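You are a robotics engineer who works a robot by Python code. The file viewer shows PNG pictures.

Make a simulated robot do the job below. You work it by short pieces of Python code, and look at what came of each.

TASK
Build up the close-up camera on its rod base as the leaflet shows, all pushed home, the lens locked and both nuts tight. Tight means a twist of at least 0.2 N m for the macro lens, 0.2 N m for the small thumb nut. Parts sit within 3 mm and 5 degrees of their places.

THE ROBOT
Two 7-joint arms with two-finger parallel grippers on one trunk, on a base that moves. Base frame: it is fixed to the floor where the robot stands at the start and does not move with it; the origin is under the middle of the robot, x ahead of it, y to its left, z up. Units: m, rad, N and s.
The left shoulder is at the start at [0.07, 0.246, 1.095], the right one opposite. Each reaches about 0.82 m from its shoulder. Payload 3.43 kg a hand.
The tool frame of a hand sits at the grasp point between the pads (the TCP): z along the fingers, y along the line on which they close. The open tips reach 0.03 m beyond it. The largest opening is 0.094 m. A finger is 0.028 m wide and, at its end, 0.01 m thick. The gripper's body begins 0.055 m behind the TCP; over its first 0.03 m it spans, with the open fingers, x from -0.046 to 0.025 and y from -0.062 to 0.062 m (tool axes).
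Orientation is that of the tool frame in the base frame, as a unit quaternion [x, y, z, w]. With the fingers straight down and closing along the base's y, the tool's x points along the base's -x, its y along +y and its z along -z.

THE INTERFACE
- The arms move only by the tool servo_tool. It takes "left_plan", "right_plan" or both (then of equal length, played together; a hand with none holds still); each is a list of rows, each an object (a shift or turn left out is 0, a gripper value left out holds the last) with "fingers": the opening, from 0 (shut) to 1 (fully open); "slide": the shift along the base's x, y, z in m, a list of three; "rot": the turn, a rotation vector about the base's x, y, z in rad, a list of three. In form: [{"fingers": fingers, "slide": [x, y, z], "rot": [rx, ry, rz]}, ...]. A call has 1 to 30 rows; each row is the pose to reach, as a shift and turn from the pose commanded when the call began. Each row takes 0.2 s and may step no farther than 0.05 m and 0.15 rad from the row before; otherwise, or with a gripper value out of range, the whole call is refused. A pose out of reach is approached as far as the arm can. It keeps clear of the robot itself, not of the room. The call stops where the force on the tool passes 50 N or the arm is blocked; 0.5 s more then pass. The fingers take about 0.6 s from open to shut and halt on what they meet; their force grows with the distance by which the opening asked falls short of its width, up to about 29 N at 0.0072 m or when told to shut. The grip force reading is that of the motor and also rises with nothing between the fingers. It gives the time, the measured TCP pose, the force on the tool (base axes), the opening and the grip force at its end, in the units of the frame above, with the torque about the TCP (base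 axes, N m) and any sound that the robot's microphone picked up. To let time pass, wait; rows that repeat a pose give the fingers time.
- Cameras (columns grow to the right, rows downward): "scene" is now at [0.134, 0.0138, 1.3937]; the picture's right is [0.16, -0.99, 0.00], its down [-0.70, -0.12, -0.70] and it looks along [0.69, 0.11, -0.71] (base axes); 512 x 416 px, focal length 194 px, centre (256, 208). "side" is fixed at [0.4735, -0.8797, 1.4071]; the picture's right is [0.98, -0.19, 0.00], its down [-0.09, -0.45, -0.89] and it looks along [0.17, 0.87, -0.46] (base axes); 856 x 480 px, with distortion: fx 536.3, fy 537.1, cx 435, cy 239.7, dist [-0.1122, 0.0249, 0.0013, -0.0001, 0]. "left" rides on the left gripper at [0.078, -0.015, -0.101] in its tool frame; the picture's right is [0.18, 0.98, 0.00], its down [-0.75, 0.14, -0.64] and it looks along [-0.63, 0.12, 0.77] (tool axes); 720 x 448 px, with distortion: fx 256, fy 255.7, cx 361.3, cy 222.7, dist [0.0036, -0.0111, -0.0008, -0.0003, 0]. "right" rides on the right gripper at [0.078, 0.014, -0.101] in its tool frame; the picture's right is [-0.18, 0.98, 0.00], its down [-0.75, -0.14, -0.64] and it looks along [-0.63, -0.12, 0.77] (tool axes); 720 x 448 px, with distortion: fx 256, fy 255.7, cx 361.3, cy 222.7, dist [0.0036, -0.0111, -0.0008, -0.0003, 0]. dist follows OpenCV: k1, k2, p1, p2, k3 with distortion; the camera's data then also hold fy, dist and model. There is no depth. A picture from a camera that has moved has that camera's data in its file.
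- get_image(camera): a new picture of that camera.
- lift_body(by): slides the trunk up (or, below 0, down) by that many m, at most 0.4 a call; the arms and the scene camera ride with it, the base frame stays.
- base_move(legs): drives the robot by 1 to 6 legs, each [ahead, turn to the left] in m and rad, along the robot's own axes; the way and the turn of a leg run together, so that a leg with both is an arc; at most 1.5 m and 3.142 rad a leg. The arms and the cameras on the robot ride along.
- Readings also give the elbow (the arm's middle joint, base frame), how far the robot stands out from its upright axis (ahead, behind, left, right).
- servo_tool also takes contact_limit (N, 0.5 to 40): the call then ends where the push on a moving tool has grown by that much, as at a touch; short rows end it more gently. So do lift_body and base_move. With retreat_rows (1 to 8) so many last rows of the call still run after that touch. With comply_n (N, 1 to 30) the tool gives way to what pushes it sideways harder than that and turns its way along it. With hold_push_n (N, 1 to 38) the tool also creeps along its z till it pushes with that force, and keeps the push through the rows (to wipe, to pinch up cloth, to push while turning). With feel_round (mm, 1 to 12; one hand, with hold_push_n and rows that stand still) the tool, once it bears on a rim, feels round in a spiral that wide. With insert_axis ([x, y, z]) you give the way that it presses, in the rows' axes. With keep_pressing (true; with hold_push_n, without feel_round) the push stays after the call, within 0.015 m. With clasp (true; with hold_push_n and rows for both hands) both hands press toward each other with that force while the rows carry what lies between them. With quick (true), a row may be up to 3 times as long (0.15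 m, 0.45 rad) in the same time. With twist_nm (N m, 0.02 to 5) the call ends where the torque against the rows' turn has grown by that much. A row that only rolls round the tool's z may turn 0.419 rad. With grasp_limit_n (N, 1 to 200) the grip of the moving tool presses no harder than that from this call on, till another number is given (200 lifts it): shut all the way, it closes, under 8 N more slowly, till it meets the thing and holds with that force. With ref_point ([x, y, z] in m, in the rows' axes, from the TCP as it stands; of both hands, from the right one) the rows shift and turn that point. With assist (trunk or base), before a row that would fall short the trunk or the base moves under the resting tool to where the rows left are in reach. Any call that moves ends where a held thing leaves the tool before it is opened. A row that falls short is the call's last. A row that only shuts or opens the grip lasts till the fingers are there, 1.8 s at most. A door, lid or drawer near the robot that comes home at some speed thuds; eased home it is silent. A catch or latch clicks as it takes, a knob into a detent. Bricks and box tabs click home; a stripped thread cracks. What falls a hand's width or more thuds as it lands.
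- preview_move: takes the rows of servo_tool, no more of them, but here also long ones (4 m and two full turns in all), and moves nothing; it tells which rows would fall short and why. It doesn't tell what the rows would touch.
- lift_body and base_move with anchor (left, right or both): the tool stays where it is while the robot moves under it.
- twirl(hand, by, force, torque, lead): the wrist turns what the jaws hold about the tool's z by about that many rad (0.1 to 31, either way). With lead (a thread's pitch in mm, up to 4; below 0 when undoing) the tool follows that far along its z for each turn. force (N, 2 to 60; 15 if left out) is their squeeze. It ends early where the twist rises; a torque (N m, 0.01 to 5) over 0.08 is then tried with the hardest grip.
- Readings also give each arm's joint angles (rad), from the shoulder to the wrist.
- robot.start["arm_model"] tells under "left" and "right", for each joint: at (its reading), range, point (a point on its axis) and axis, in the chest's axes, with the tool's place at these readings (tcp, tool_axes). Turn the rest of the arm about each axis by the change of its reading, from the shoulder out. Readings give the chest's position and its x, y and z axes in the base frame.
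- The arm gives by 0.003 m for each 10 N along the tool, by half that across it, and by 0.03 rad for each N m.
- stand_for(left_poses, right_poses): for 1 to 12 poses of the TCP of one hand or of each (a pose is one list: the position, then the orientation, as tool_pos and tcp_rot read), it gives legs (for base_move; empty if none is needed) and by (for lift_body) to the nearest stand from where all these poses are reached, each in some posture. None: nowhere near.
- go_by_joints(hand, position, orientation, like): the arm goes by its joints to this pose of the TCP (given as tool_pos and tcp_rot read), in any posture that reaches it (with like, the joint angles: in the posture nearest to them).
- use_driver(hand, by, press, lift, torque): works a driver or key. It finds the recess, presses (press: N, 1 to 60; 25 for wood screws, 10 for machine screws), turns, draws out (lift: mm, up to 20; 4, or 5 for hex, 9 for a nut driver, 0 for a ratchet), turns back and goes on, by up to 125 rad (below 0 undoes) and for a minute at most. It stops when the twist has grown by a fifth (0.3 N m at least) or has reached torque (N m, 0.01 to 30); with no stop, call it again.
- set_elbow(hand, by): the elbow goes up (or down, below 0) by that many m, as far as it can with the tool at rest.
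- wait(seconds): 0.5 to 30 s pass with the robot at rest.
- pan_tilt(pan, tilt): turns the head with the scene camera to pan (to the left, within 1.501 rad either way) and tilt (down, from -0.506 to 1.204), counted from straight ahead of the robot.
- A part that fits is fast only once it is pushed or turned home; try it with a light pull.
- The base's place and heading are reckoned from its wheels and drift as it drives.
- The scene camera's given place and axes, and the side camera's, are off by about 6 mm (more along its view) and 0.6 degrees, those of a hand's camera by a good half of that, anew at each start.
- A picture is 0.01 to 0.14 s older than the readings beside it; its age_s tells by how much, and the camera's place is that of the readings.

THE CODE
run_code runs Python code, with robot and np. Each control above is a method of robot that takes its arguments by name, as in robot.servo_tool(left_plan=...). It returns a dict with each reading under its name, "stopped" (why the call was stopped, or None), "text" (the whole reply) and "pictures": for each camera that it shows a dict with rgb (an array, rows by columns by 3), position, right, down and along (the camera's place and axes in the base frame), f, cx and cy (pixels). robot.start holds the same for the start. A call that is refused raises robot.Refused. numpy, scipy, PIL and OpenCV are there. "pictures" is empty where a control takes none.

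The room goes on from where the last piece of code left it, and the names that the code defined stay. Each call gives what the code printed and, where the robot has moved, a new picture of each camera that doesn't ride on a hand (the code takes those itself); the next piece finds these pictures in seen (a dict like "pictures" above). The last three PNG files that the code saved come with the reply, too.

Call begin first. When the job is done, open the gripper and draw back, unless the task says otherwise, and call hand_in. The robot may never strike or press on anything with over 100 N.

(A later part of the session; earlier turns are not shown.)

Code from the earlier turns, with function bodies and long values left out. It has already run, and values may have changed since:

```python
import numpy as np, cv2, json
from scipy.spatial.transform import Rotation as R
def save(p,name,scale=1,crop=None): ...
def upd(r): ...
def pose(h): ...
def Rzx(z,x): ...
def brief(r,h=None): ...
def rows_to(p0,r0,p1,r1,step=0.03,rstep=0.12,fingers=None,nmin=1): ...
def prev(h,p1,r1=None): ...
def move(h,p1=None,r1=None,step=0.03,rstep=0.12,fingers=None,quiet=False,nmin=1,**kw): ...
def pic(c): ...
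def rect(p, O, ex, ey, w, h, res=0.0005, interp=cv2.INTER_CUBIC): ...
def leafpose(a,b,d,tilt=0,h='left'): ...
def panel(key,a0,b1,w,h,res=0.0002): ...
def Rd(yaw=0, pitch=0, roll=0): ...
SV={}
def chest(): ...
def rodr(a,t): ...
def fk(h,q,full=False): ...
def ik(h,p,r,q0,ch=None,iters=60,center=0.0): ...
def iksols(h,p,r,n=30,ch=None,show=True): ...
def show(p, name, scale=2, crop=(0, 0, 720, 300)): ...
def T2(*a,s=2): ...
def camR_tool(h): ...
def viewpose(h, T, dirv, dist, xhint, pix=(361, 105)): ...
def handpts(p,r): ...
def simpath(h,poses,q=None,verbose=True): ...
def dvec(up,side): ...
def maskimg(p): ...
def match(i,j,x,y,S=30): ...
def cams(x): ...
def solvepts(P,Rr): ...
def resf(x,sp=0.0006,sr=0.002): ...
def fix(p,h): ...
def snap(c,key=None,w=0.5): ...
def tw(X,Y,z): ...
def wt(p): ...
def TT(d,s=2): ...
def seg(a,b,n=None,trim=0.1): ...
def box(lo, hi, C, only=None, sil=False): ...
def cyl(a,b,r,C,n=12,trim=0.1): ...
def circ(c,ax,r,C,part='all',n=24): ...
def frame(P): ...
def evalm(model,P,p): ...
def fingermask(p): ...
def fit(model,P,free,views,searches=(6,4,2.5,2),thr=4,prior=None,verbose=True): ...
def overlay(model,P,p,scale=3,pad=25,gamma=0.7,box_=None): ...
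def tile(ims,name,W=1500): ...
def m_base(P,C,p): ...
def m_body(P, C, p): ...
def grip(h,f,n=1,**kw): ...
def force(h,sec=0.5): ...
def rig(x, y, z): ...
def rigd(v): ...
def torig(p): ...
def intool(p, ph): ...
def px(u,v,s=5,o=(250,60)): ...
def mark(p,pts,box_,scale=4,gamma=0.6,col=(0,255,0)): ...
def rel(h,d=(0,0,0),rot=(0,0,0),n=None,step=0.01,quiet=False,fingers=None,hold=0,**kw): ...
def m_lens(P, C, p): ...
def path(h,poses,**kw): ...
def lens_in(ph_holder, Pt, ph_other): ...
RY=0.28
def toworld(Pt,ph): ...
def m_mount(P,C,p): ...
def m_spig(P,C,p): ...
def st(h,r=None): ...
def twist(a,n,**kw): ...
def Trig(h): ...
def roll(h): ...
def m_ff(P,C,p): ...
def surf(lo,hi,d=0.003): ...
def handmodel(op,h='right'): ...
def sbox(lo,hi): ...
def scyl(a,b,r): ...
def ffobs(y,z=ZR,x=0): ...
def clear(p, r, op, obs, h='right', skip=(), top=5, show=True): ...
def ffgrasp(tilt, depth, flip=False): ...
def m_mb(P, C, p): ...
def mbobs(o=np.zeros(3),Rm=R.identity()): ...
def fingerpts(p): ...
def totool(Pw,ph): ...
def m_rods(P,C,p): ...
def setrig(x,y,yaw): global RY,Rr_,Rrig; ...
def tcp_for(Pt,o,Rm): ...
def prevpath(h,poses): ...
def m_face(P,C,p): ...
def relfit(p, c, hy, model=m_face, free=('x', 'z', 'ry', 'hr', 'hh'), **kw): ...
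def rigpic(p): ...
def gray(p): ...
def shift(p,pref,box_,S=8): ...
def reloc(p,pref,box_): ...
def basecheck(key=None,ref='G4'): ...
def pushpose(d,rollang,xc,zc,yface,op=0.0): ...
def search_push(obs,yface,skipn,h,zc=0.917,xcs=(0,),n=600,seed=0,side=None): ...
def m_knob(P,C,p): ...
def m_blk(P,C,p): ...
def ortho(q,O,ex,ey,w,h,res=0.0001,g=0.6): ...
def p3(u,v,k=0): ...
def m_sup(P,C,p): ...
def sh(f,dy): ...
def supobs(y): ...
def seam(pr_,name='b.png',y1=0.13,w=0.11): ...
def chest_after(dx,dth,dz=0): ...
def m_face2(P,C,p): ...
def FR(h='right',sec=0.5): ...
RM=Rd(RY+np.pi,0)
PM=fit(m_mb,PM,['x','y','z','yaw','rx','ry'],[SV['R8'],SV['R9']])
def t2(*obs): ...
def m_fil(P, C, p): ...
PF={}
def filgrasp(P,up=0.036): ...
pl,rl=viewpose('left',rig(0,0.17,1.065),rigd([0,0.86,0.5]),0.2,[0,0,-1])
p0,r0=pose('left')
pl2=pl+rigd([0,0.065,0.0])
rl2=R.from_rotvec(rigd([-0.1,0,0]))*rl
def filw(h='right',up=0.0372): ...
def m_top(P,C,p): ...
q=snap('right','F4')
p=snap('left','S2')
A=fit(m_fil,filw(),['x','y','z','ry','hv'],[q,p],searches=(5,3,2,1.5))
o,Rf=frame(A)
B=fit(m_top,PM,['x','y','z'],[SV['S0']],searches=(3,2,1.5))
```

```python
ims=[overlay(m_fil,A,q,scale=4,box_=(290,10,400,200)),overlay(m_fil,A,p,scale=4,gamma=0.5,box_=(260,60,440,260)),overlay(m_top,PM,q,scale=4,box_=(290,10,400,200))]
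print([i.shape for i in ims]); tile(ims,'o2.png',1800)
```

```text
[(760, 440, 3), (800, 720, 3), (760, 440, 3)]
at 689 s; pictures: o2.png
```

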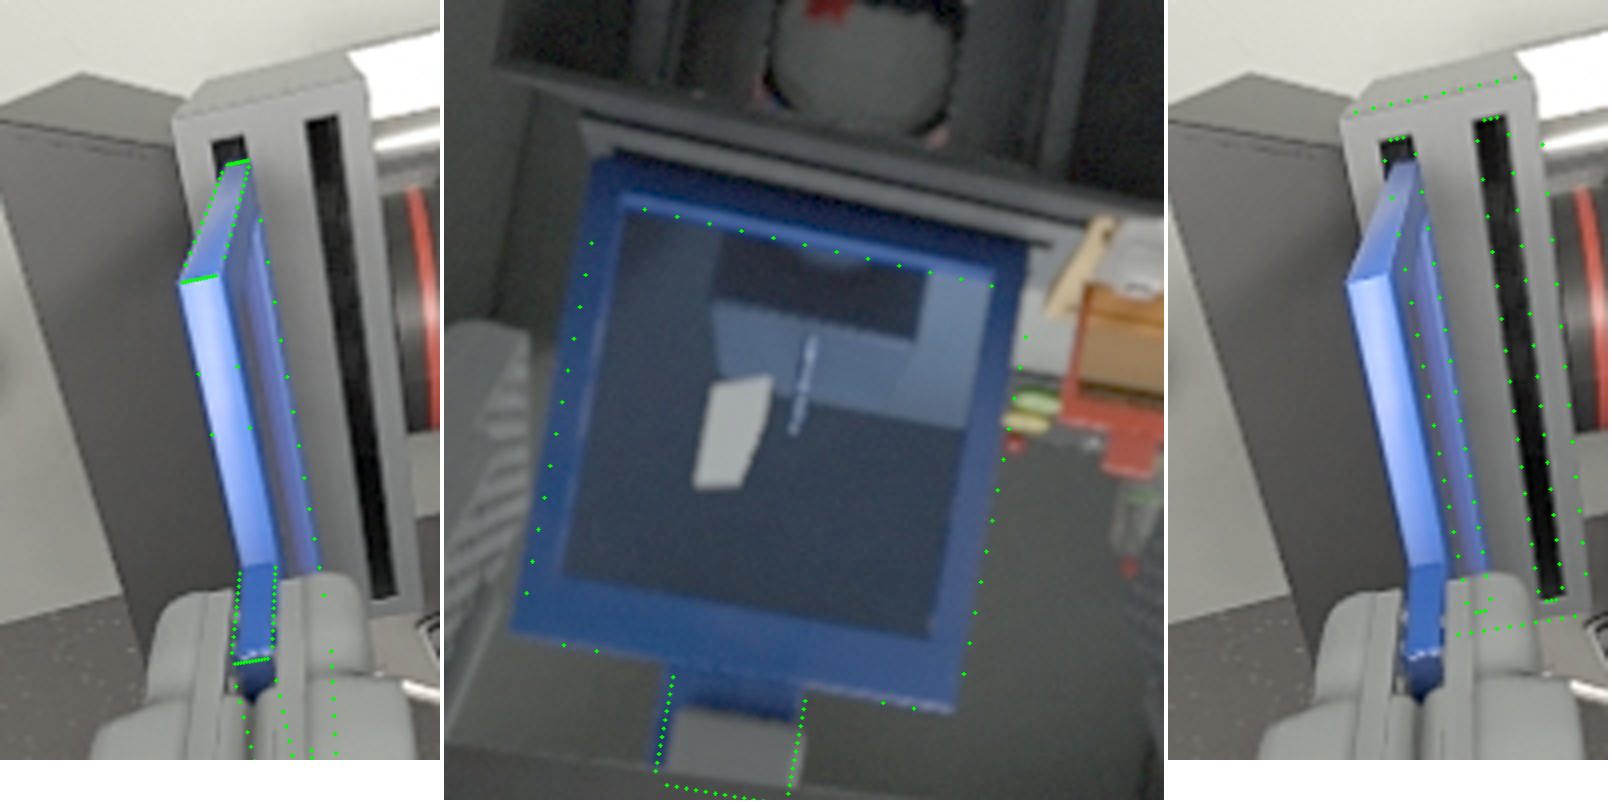

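```python
def filw(h='right',up=0.0384):
    p_,r_=pose(h); o=p_+r_.apply([0,0,up]); Rf=r_*Rd(np.pi,0).inv()
    P=dict(PF['r']); P.update(x=o[0],y=o[1],z=o[2],yaw=0,rx=0,ry=0,R0=Rf,hv=0.113,bot=1); return P
def bot(A):
    o,Rf=frame(A); return np.array([torig(o+Rf.apply([s*A['w'],0,-A['hv']])) for s in(-1,0,1)])
P0=filw(); d=rigd([-0.003,0,0]); P0['x']+=d[0]; P0['y']+=d[1]
A=fit(m_fil,P0,['x','y','z','ry','hv','rx'],[q,p],searches=(3,2,1.5),thr=2.5); print(bot(A))
AL=fit(m_fil,A,['x','ry','z'],[p],searches=(3,2,1.5),thr=2.5); print('L',bot(AL))
AR=fit(m_fil,A,['x','y','rx','ry'],[q],searches=(2,1.5),thr=2.5); print('R',bot(AR))
BR=fit(m_top,PM,['x','y'],[q],searches=(2,1.5)); print('slots R',torig(frame(BR)[0])+[0,PM['s2'],PM['z1']]);print('slots L',torig(frame(B)[0])+[0,PM['s2'],PM['z1']])
print(force('right'))
ims=[overlay(m_fil,A,q,scale=4,box_=(290,10,400,200)),overlay(m_fil,A,p,scale=4,gamma=0.5,box_=(260,60,440,260)),overlay(m_top,B,p,scale=4,gamma=0.5,box_=(280,60,440,160))]
tile(ims,'o2.png',1900)
```

```text
n [51, 39] mad 0.10 x=0.4481(0.3) y=0.3054(0.2) z=1.1653(0.3) ry=-0.0058(2.5) hv=0.1143(0.3) rx=0.0060(2.1)
[[-0.0548  0.1702  1.0511]
 [-0.0033  0.1702  1.051 ]
 [ 0.0482  0.1703  1.0509]]
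n [38] mad 0.21 x=0.4471(0.2) ry=-0.0015(3.0) z=1.1655(0.1)
L [[-0.0562  0.1706  1.0515]
 [-0.0047  0.1706  1.0512]
 [ 0.0468  0.1707  1.0509]]
n [63] mad 0.10 x=0.4490(0.1) y=0.3054(0.1) rx=0.0053(1.6) ry=0.0003(1.1)
R [[-0.0546  0.17    1.0514]
 [-0.0031  0.1701  1.051 ]
 [ 0.0484  0.1701  1.0506]]
n [77] mad 0.31 x=0.4594(0.2) y=0.2794(0.1)
slots R [0.0006 0.1707 1.0509]
slots L [0.0007 0.1715 1.0513]
(array([-0.4,  0.6, -0.7]), array([ 0.04,  0.01, -0.02]))
at 690 s; pictures: scene, side, o2.png
```

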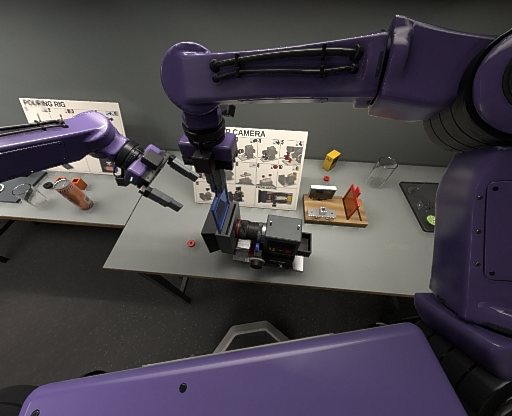

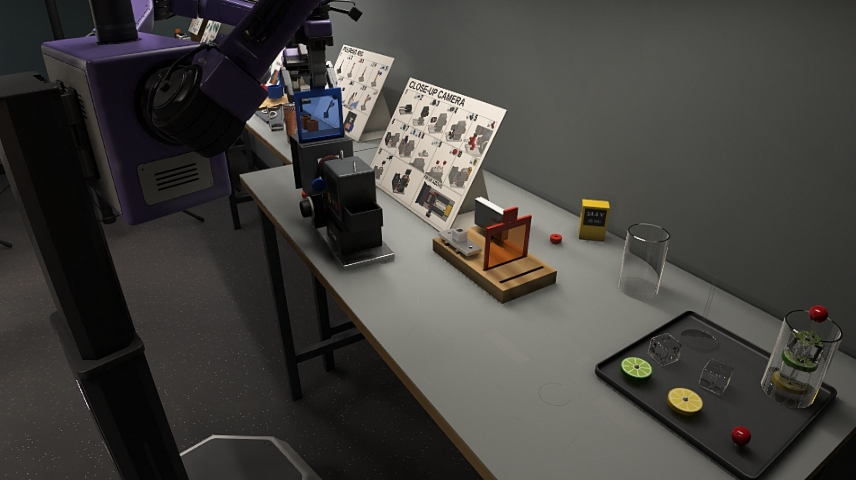

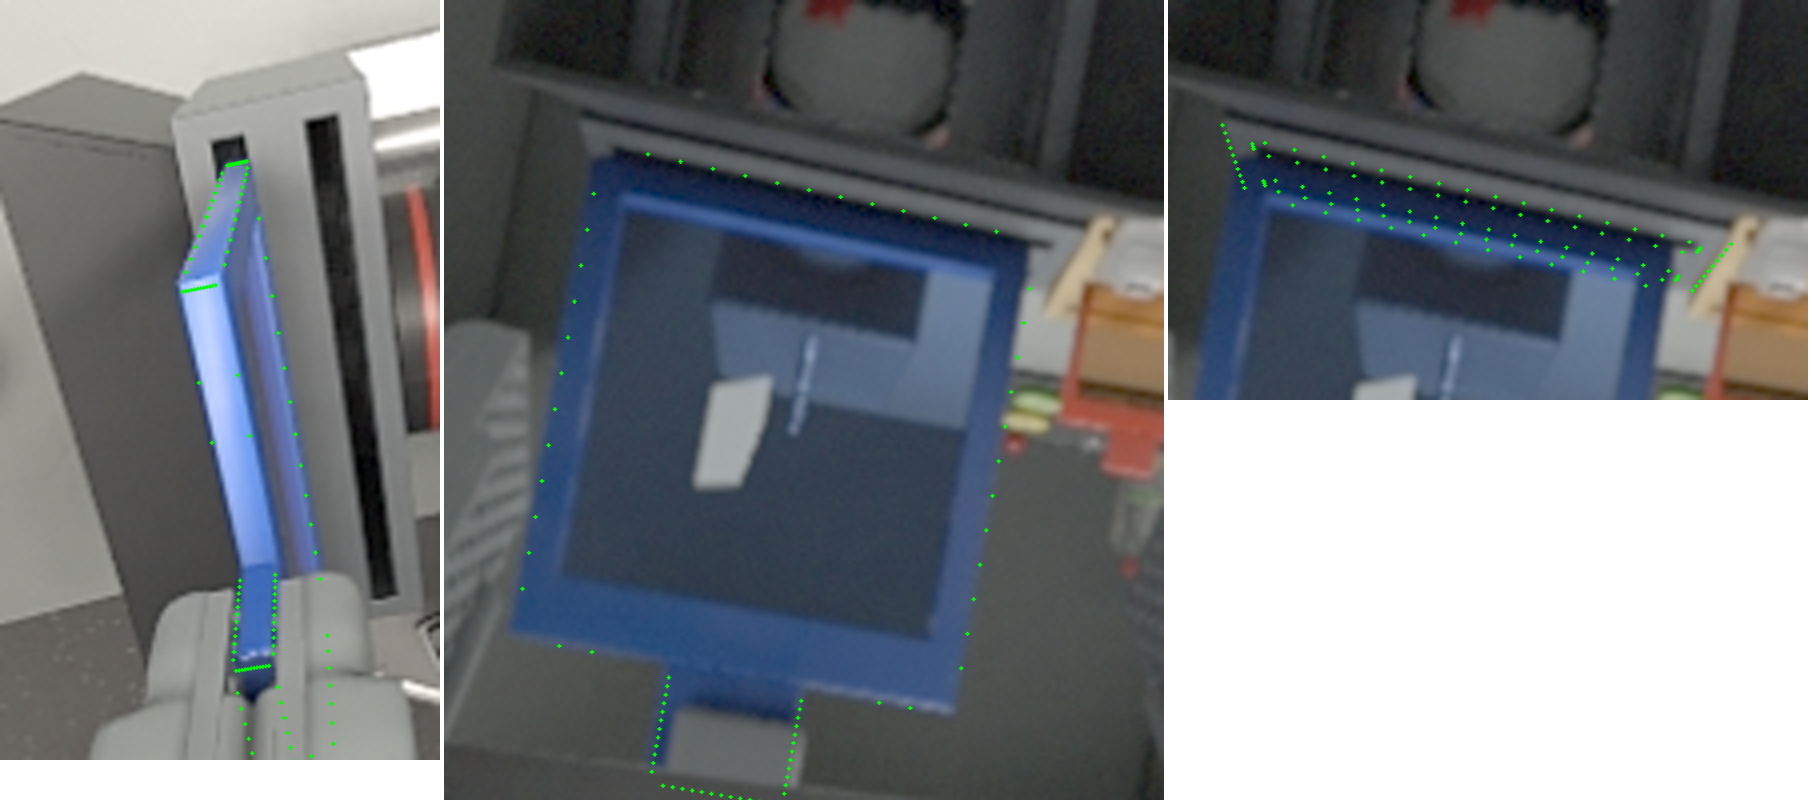

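```python
for k in('S0','S1','S2'): print(k,torig(SV[k]['tp']),SV[k]['tq'].as_quat().round(4),torig(SV[k]['position']))
ims=[overlay(m_top,B,SV[k],scale=4,gamma=0.5,box_=(270,50,440,160)) for k in('S0','S1','S2')]
tile(ims,'o2.png',1400)
```

```text
S0 [0.0116 0.2807 1.1476] [ 0.5524  0.7145 -0.2764  0.3285] [0.0002 0.4119 1.1552]
S1 [0.0115 0.2808 1.1476] [ 0.5525  0.7145 -0.2764  0.3285] [0.0001 0.4119 1.1552]
S2 [0.0115 0.2809 1.1476] [ 0.5525  0.7144 -0.2764  0.3285] [0.0001 0.4119 1.1552]
at 690 s; pictures: o2.png
```

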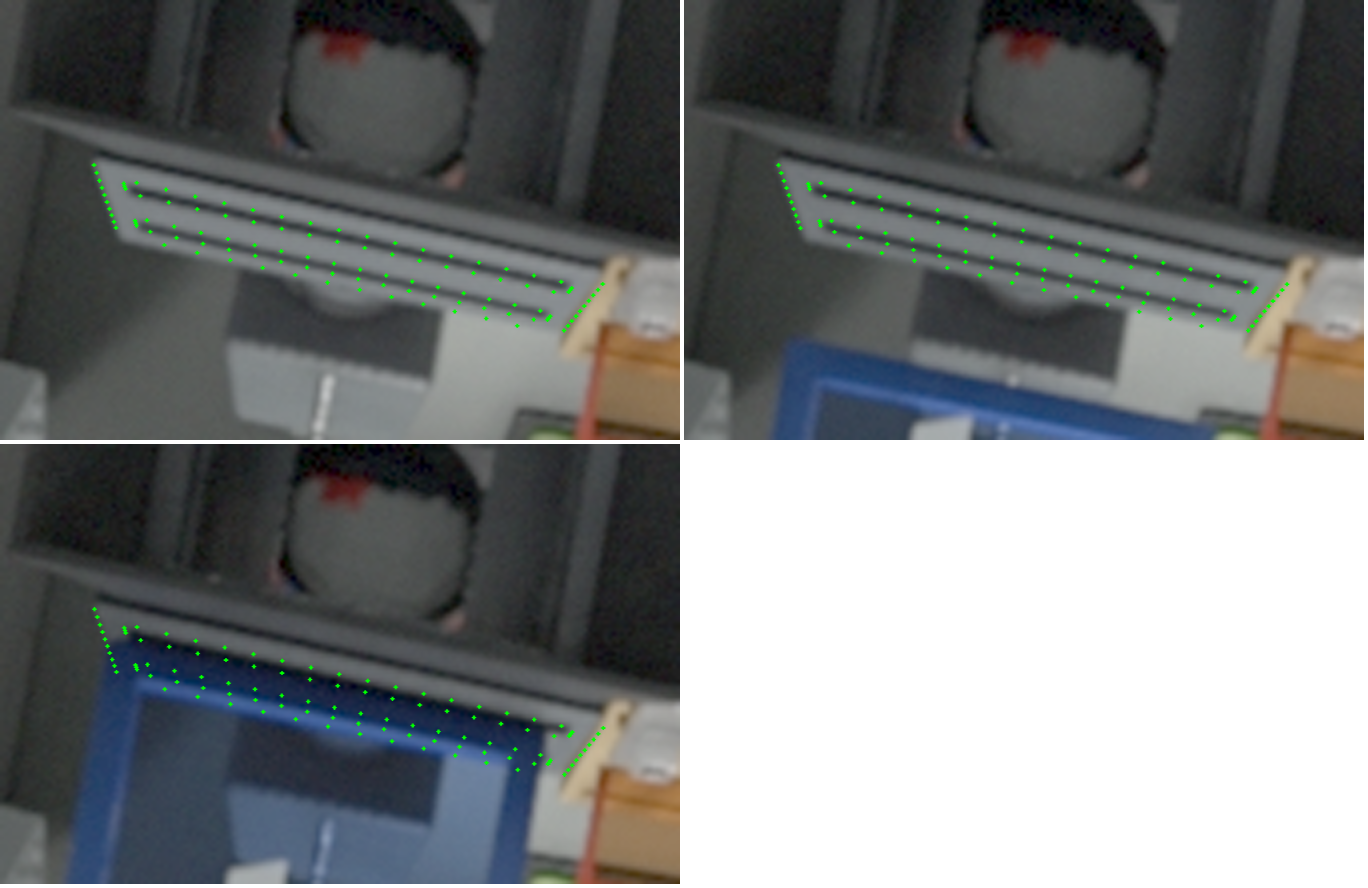

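```python
Qr=R.from_rotvec([0,0,-RY])
def chk(slot,key):
    q=snap('right',key+'r'); p=snap('left',key+'l',w=0)
    A0=toworld(FT,q)
    AR=fit(m_fil,A0,['x','y'],[q],searches=(2,1.5),thr=2.5,verbose=False)
    AL=fit(m_fil,A0,['x','z','ry'],[p],searches=(3,2,1.5),thr=2.5,verbose=False)
    BR=fit(m_top,PM,['x','y'],[q],searches=(2,1.5),verbose=False)
    s=torig(frame(BR)[0])+[0,PM[slot],PM['z1']]; sl=torig(frame(B)[0])+[0,PM[slot],PM['z1']]
    print('R',(bot(AR)-s)[1],'ends dy',(bot(AR)[2]-bot(AR)[0])[1:],' L',(bot(AL)-sl)[1],'ends dz',(bot(AL)[2]-bot(AL)[0])[2].round(4),'axis',Qr.apply(frame(AR)[1].apply([0,0,1])).round(4))
    ims=[overlay(m_fil,AR,q,scale=6,box_=(310,10,400,120)),mark(p,[],(280,70,430,160),scale=7,gamma=0.5)]
    tile(ims,'o2.png',1900)
AR['hv']=0.114; FT=totool(AR,q); print(frame(FT)[0],(frame(FT)[1]*Rd(np.pi,0)).as_rotvec())
rel('right',[0,0,0.003],n=2,quiet=True)
rel('right',rigd([0.0035,0.0003,0]),rot=rigd([-0.002,-0.006,0]),n=3,quiet=True); st('right')
chk('s2','G1')
```

```text
[-0.0013  0.0008  0.0379] [0.0046 0.0009 0.005 ]
 right rig [0.0025 0.1713 1.2059] z [-0.002 -0.002 -1.   ] x [ 1.     0.005 -0.002] F [ 0.1 -0.8 -0.8] T [ 0.01 -0.02 -0.02] op 0.0045
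R [ 0.0007 -0.0003  0.0032] ends dy [-0.0001  0.0001]  L [-0.0012  0.0001  0.0022] ends dz -0.0004 axis [-0.0012 -0.0036  1.    ]
at 692 s; pictures: scene, side, o2.png
```

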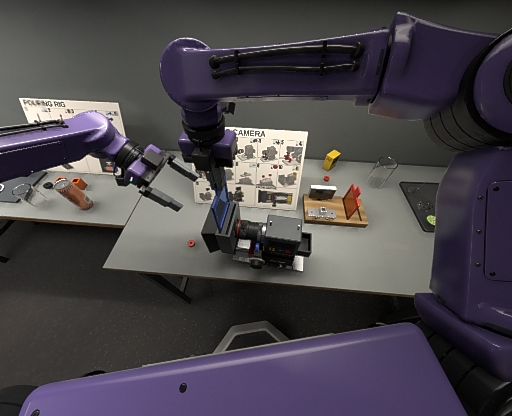

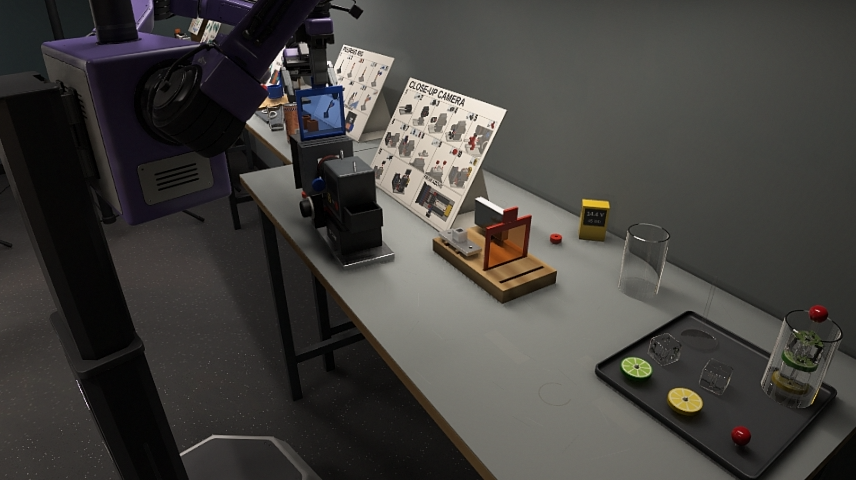

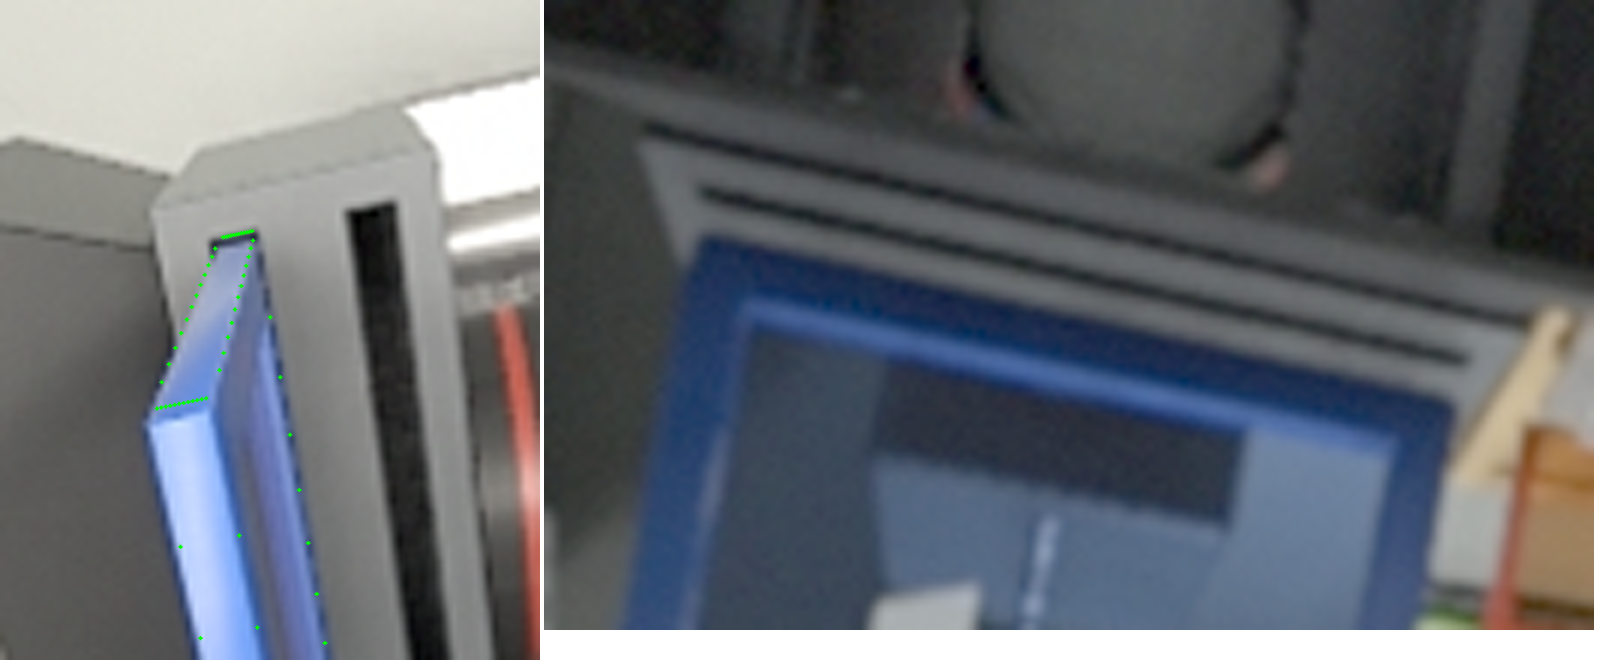

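```python
rel('right',rigd([0.0008,0.0003,0]),n=2,quiet=True)
rel('right',[0,0,-0.015],step=0.001,contact_limit=3)
print(FR())
q=snap('right','G2r'); p=snap('left','G2l',w=0)
tile([mark(q,[],(310,10,400,120),scale=6),mark(p,[],(280,70,430,160),scale=7,gamma=0.5)],'o2.png',1900)
```

```text
t=694.6 stop=stopped in row 8 (right hand): the force on the tool changed by as much as was asked; the commanded pose now lies on the row's line, as far along as the tool got
  right p=[0.4551, 0.3078, 1.2029] q=[0.99, 0.14, 0.002, -0.001] F=[1.2, -0.5, 1.2] T=[0.04, -0.05, 0.02] op=0.0045 g=28.9 j=[2.34, 0.164, 1.161, 1.543, -0.284, -1.686, -1.176]
  >> right joints allow a turn about the tool's z of: [2.967, -2.793] | stopped in row 8 (right hand): the force on the tool changed by as much as was asked; the commanded pose now lies on the row's line, as far along as the tool got
   rig [0.0042 0.1704 1.2029] Frig [ 1.  -0.8  1.2]
(array([-0.1236, -0.0687,  0.6   ]), array([-0.0096, -0.0701,  0.02  ]))
at 696 s; pictures: scene, side, o2.png
```

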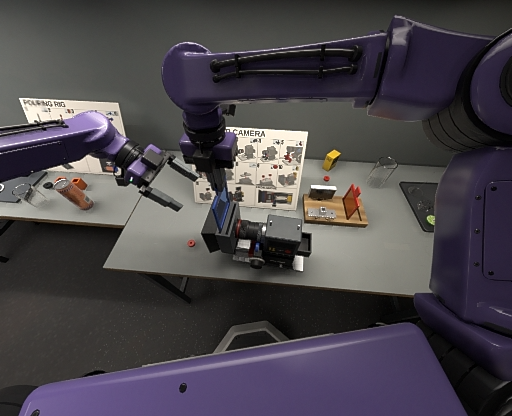

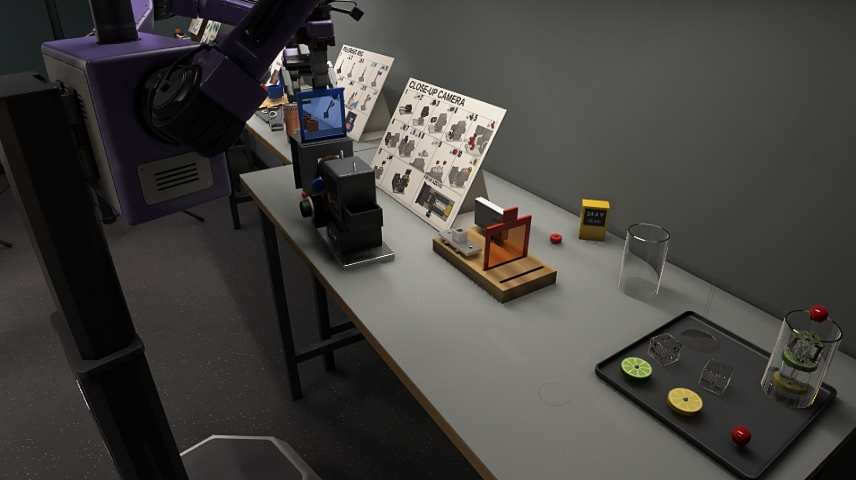

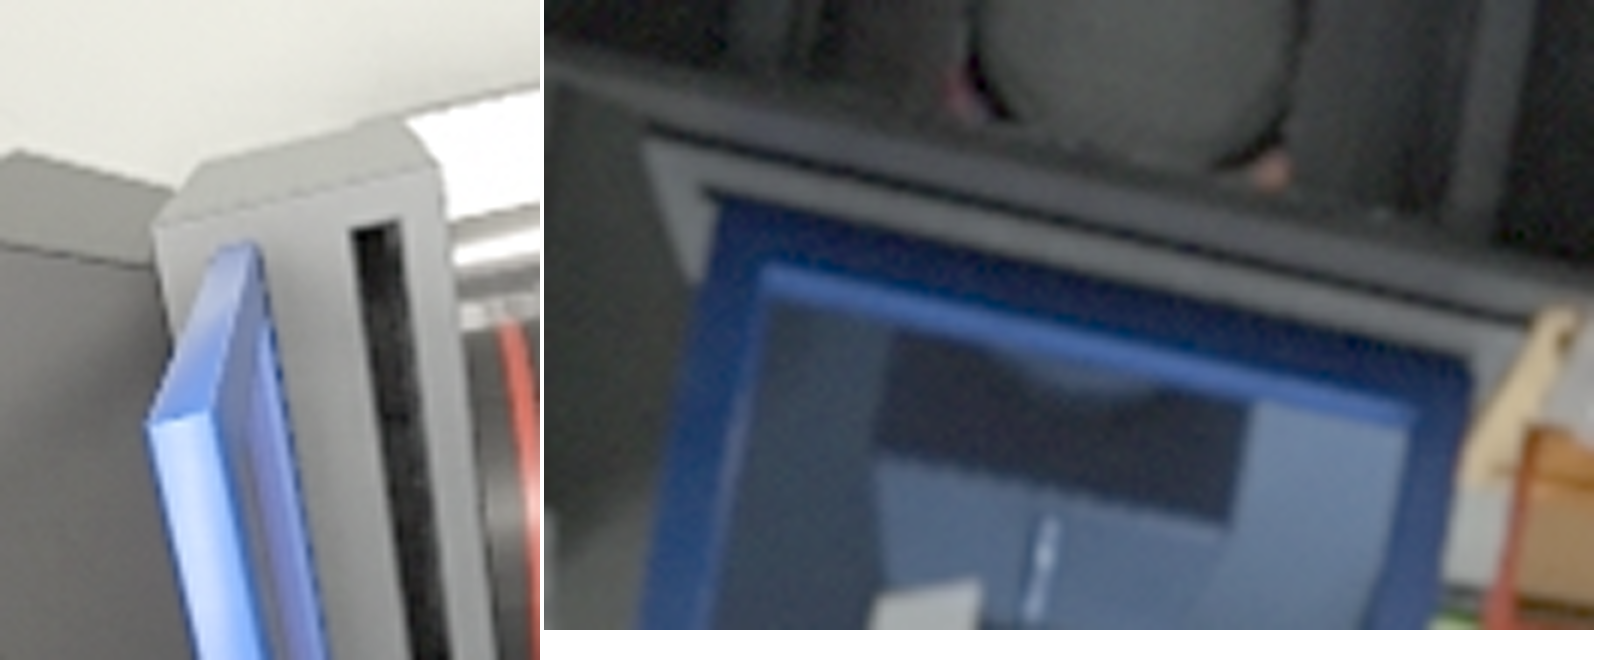

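```python
rel('right',rigd([-0.0016,0,0.001]),n=3,quiet=True); st('right')
q=snap('right','G2r'); p=snap('left','G2l',w=0)
ims=[mark(q,[],(310,10,400,120),scale=6),mark(p,[],(280,70,430,160),scale=7,gamma=0.5)]
rel('right',[0,0,-0.012],step=0.001,contact_limit=3)
print(FR())
q=snap('right','G2r'); p=snap('left','G2l',w=0)
tile(ims+[mark(q,[],(310,10,400,120),scale=6),mark(p,[],(280,70,430,160),scale=7,gamma=0.5)],'o2.png',1700)
```

```text
right rig [0.0021 0.1711 1.2036] z [ 0.002  0.002 -1.   ] x [1.    0.003 0.002] F [ 0.5  0.4 -0.6] T [ 0.01 -0.    0.01] op 0.0045
t=700.0 stop=None
  right p=[0.4534, 0.3087, 1.1912] q=[0.99, 0.139, 0.001, -0.001] F=[0.6, 0.6, 0.0] T=[0.01, 0.05, 0.01] op=0.0045 g=29.0 j=[2.33, 0.162, 1.152, 1.566, -0.311, -1.653, -1.18]
  >> right joints allow a turn about the tool's z of: [2.967, -2.793]
   rig [0.0029 0.1717 1.1912] Frig [0.7 0.4 0. ]
(array([-0.2608, -0.5495, -0.3   ]), array([-0.0027, -0.0096,  0.01  ]))
at 701 s; pictures: scene, side, o2.png
```

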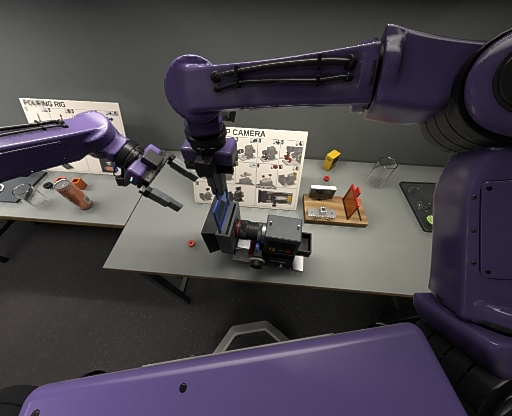

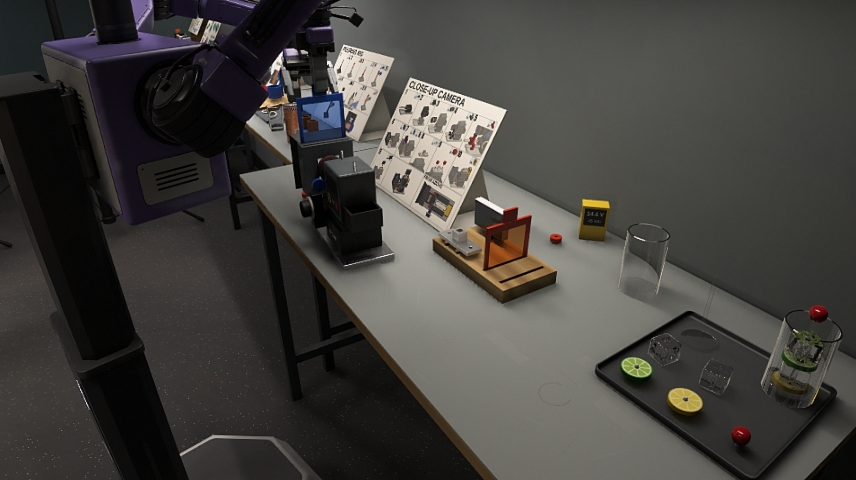

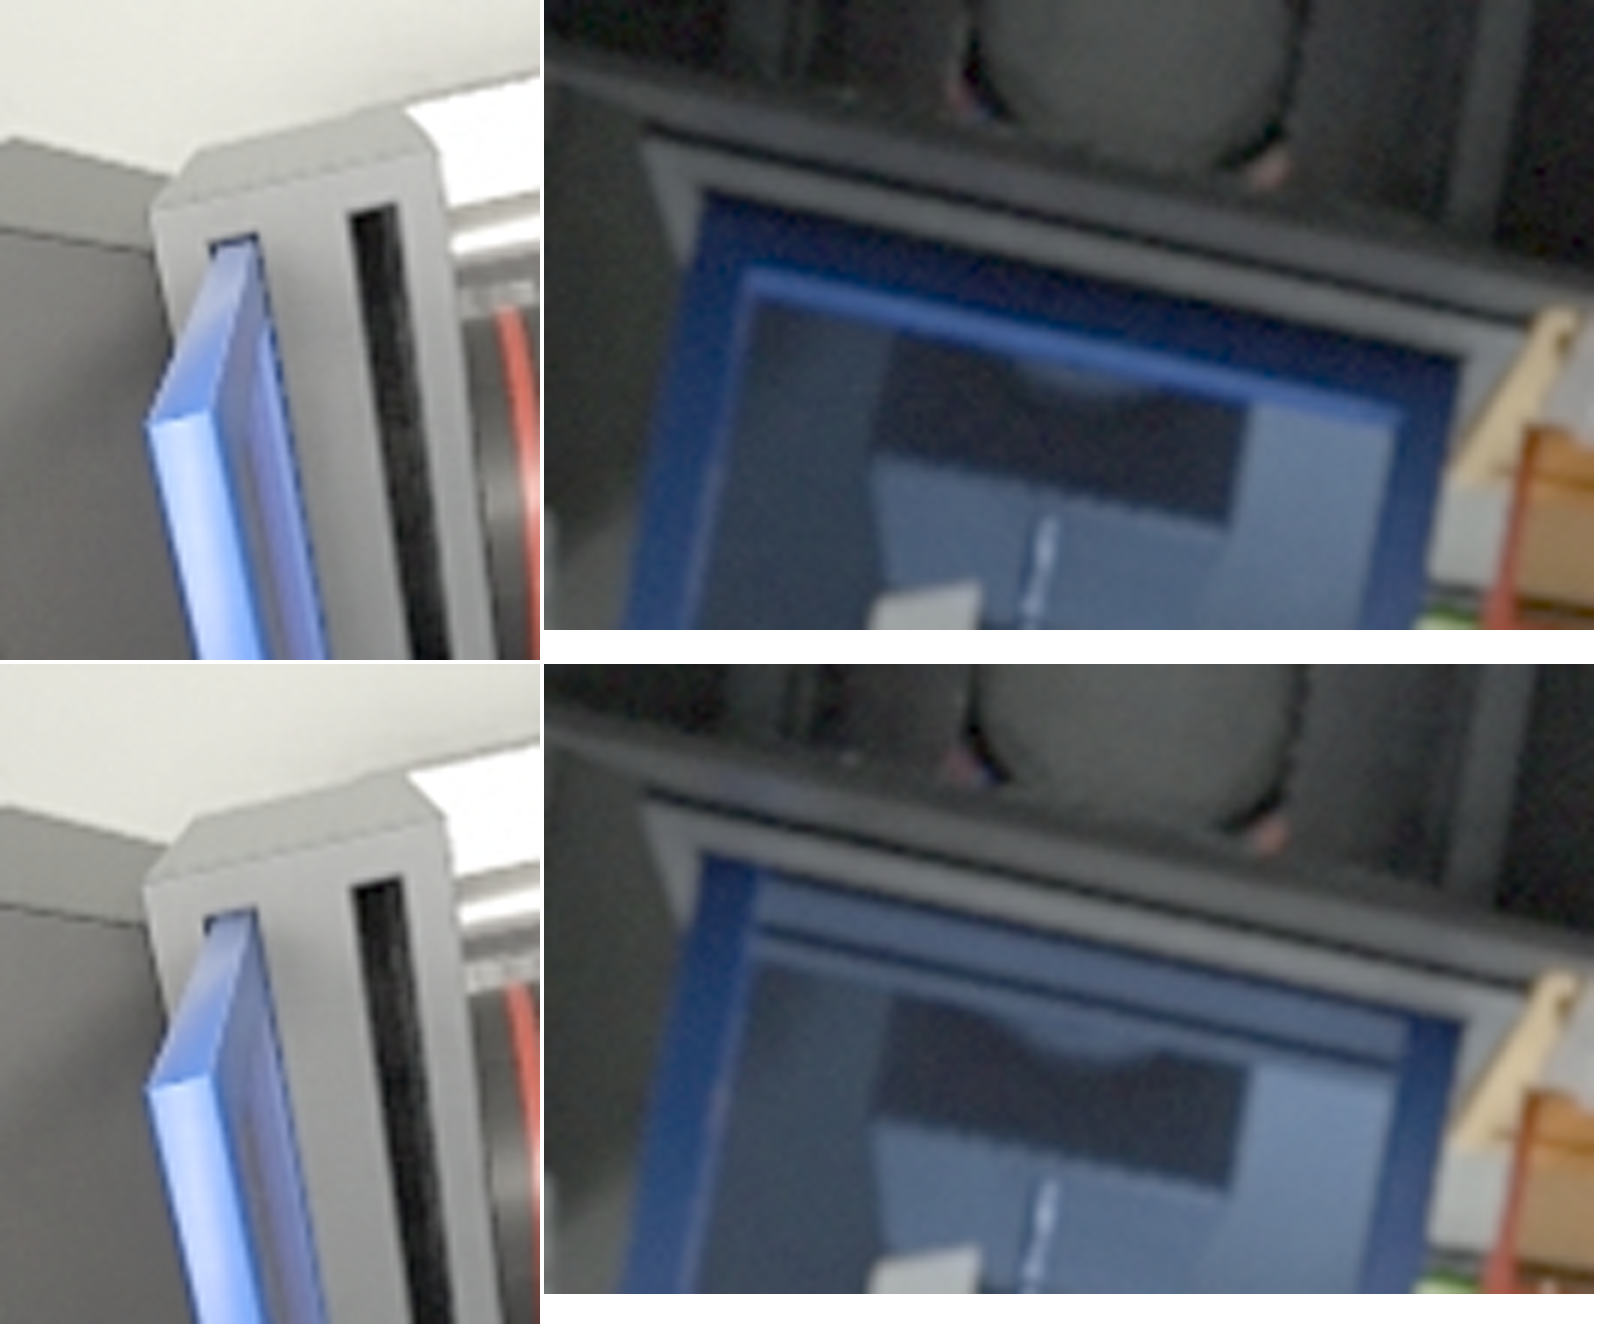

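```python
def down(h,zmin,lim=4,step=0.003,Fstop=2.5,tries=8):
    for k in range(tries):
        z=pose(h)[0][2]
        if z<zmin+0.001: break
        d=min(z-zmin,step*30)
        r=rel(h,[0,0,-d],step=step,contact_limit=lim,quiet=True)
        F,T=FR(h); print('  z',torig(pose(h)[0]),F.round(1),T.round(2),r.get('sound') or '')
        if r['stopped'] and (F[2]>Fstop or z-pose(h)[0][2]<0.001): break
    return r
r=down('right',1.105)
q=snap('right','G3r'); p=snap('left','G3l',w=0)
tile([mark(q,[],(270,10,440,200),scale=4),mark(p,[],(260,0,470,200),scale=4,gamma=0.5)],'o2.png',1700)
```

```text
z [0.0026 0.1717 1.105 ] [-0.4  0.3 -1.4] [-0.04 -0.01 -0.04]
at 708 s; pictures: scene, side, o2.png
```

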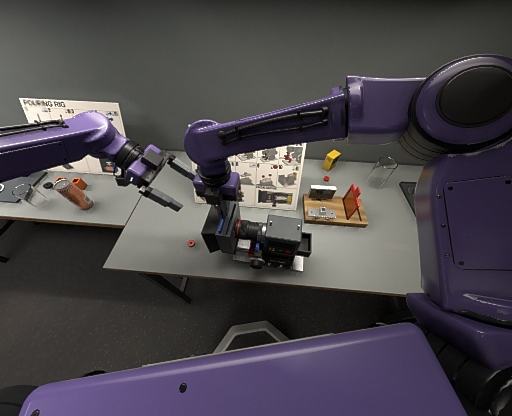

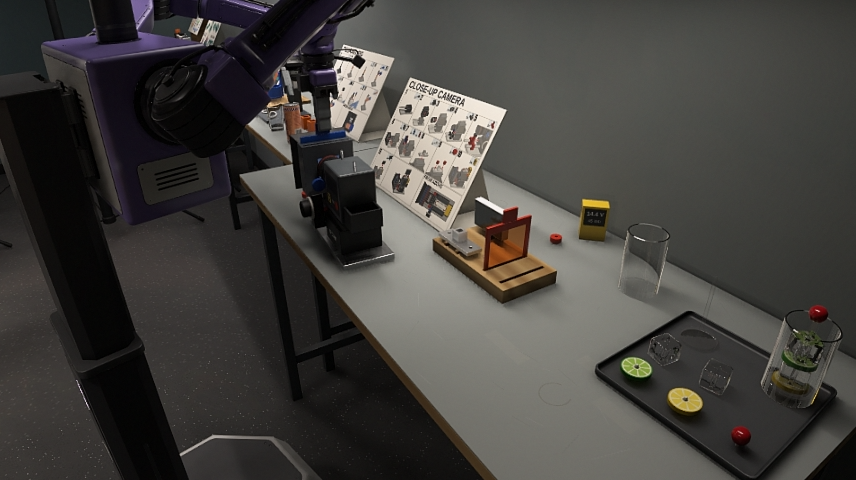

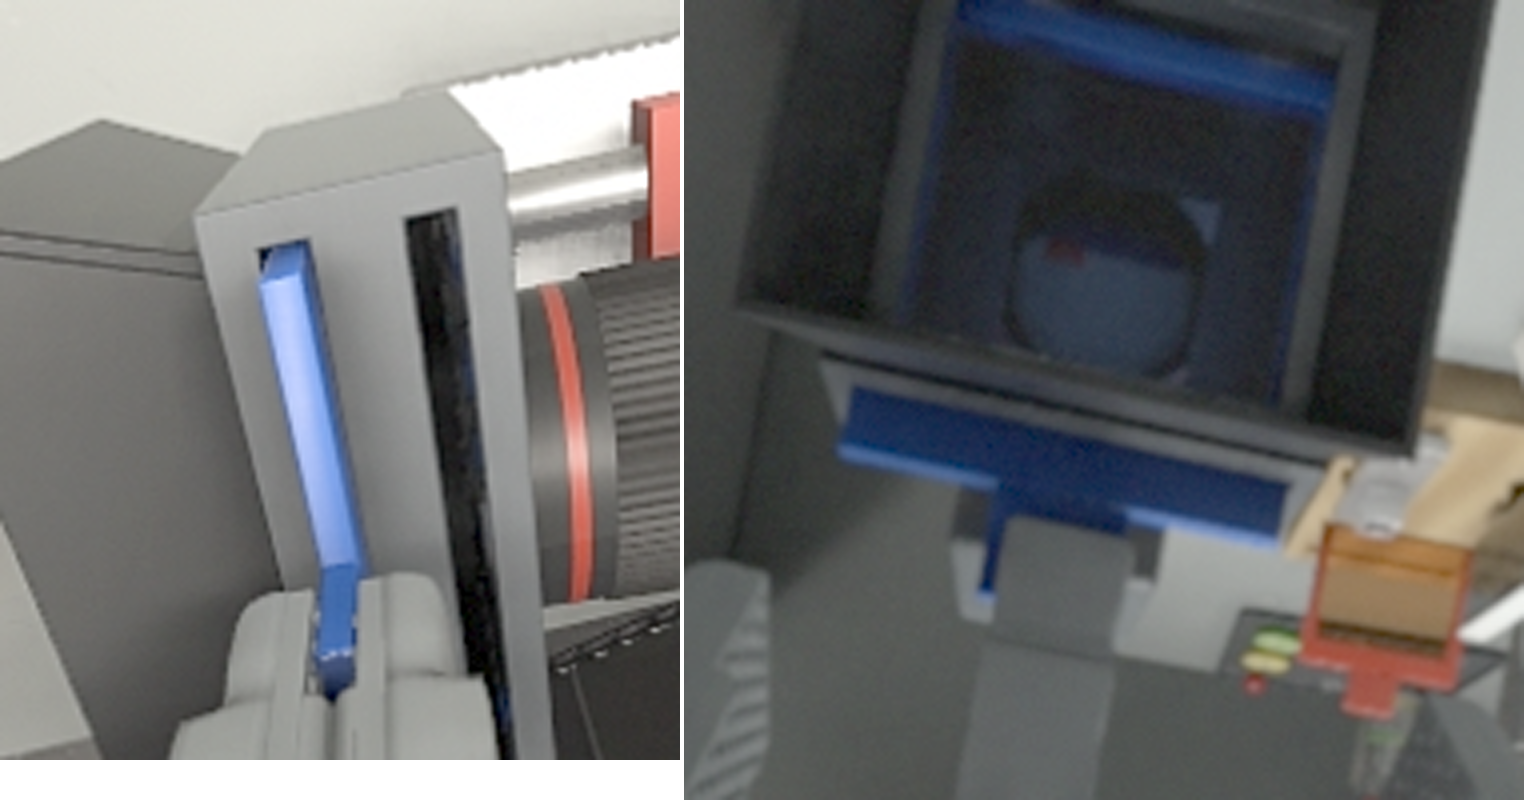

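```python
r=down('right',1.083,lim=4,step=0.001)
q=snap('right','G3r'); p=snap('left','G3l',w=0)
tile([mark(q,[],(270,10,440,200),scale=4),mark(p,[],(260,0,470,200),scale=4,gamma=0.5)],'o2.png',1700)
```

```text
t=711.8 stop=stopped in row 15 (right hand): the force on the tool changed by as much as was asked; the commanded pose now lies on the row's line, as far along as the tool got
  right p=[0.453, 0.3078, 1.0951] q=[0.99, 0.14, 0.001, 0.0] F=[-0.6, -0.1, 0.3] T=[-0.03, 0.09, -0.04] op=0.0045 g=28.9 j=[2.197, 0.145, 1.07, 1.665, -0.538, -1.412, -1.201]
  >> right joints allow a turn about the tool's z of: [2.618, -2.793] | stopped in row 15 (right hand): the force on the tool changed by as much as was asked; the commanded pose now lies on the row's line, as far along as the tool got
   rig [0.0022 0.171  1.0951] Frig [-0.6  0.1  0.3]
  z [0.0022 0.171  1.0951] [-0.   0.6  0.6] [-0.01  0.08  0.04] 
t=713.7 stop=stopped in row 4 (right hand): the force on the tool changed by as much as was asked; the commanded pose now lies on the row's line, as far along as the tool got
  right p=[0.4529, 0.308, 1.0951] q=[0.99, 0.141, 0.001, 0.0] F=[0.5, 0.5, 0.6] T=[-0.02, 0.06, -0.02] op=0.0045 g=29.3 j=[2.197, 0.143, 1.07, 1.665, -0.536, -1.414, -1.201]
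  >> right joints allow a turn about the tool's z of: [2.618, -2.793] | stopped in row 4 (right hand): the force on the tool changed by as much as was asked; the commanded pose now lies on the row's line, as far along as the tool got
   rig [0.0022 0.1712 1.0951] Frig [0.6 0.3 0.6]
  z [0.0022 0.1712 1.0951] [-0.2 -0.9  0.5] [-0.04  0.05  0.01]
at 715 s; pictures: scene, side, o2.png
```

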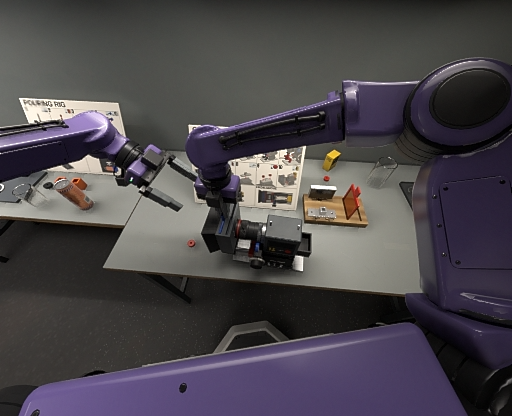

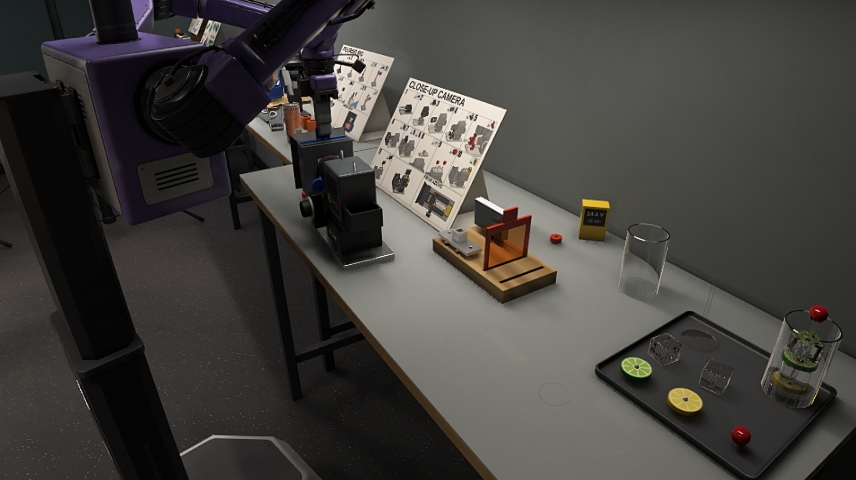

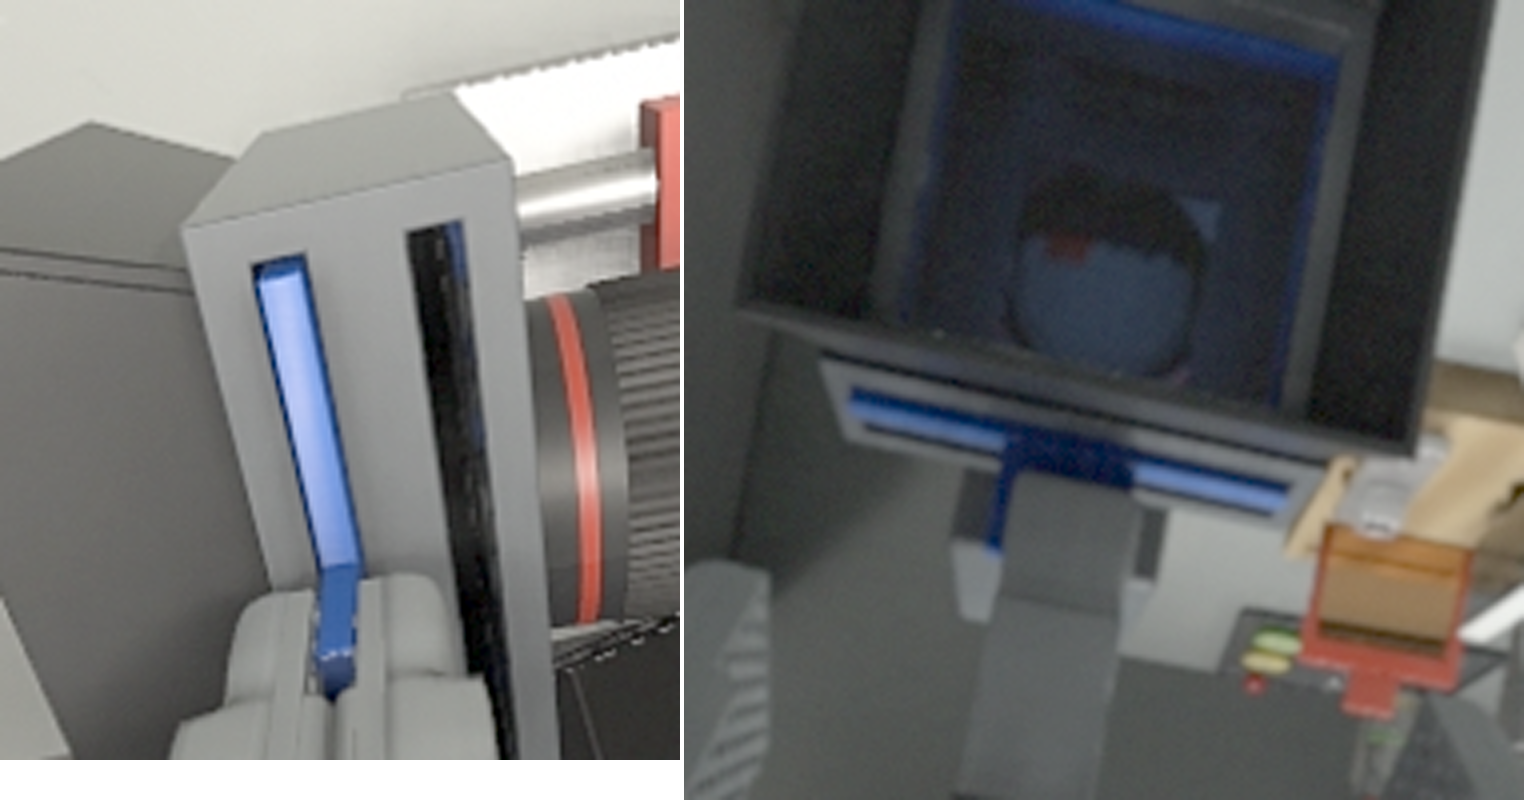

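```python
rel('right',[0,0,-0.002],n=3,quiet=True); print(FR(),torig(pose('right')[0]))
rel('right',[0,0,0.002],n=2,quiet=True); print(FR(),torig(pose('right')[0]))
grip('right',0.12); st('right')
rel('right',[0,0,0.05],step=0.005,quiet=True); st('right')
q=snap('right','G4r'); p=snap('left','G4l',w=0)
tile([mark(q,[],(270,10,440,200),scale=4),mark(p,[],(260,0,470,200),scale=4,gamma=0.5)],'o2.png',1700)
```

```text
(array([ 0.6457, -0.2883,  4.7   ]), array([-0.0371,  0.125 , -0.01  ])) [0.0022 0.1712 1.095 ]
(array([0.8791, 0.1651, 0.5   ]), array([-0.0357,  0.0934,  0.02  ])) [0.0021 0.1713 1.0951]
 right rig [0.0023 0.1715 1.0949] z [ 0.002 -0.    -1.   ] x [1.    0.005 0.002] F [-0.3 -0.2 -0.3] T [ 0.   -0.03  0.03] op 0.0116
 right rig [0.0027 0.1715 1.1436] z [ 0.002 -0.    -1.   ] x [1.    0.005 0.002] F [-0.1 -0.2 -0.5] T [-0.    0.03 -0.02] op 0.0116
at 721 s; pictures: scene, side, o2.png
```

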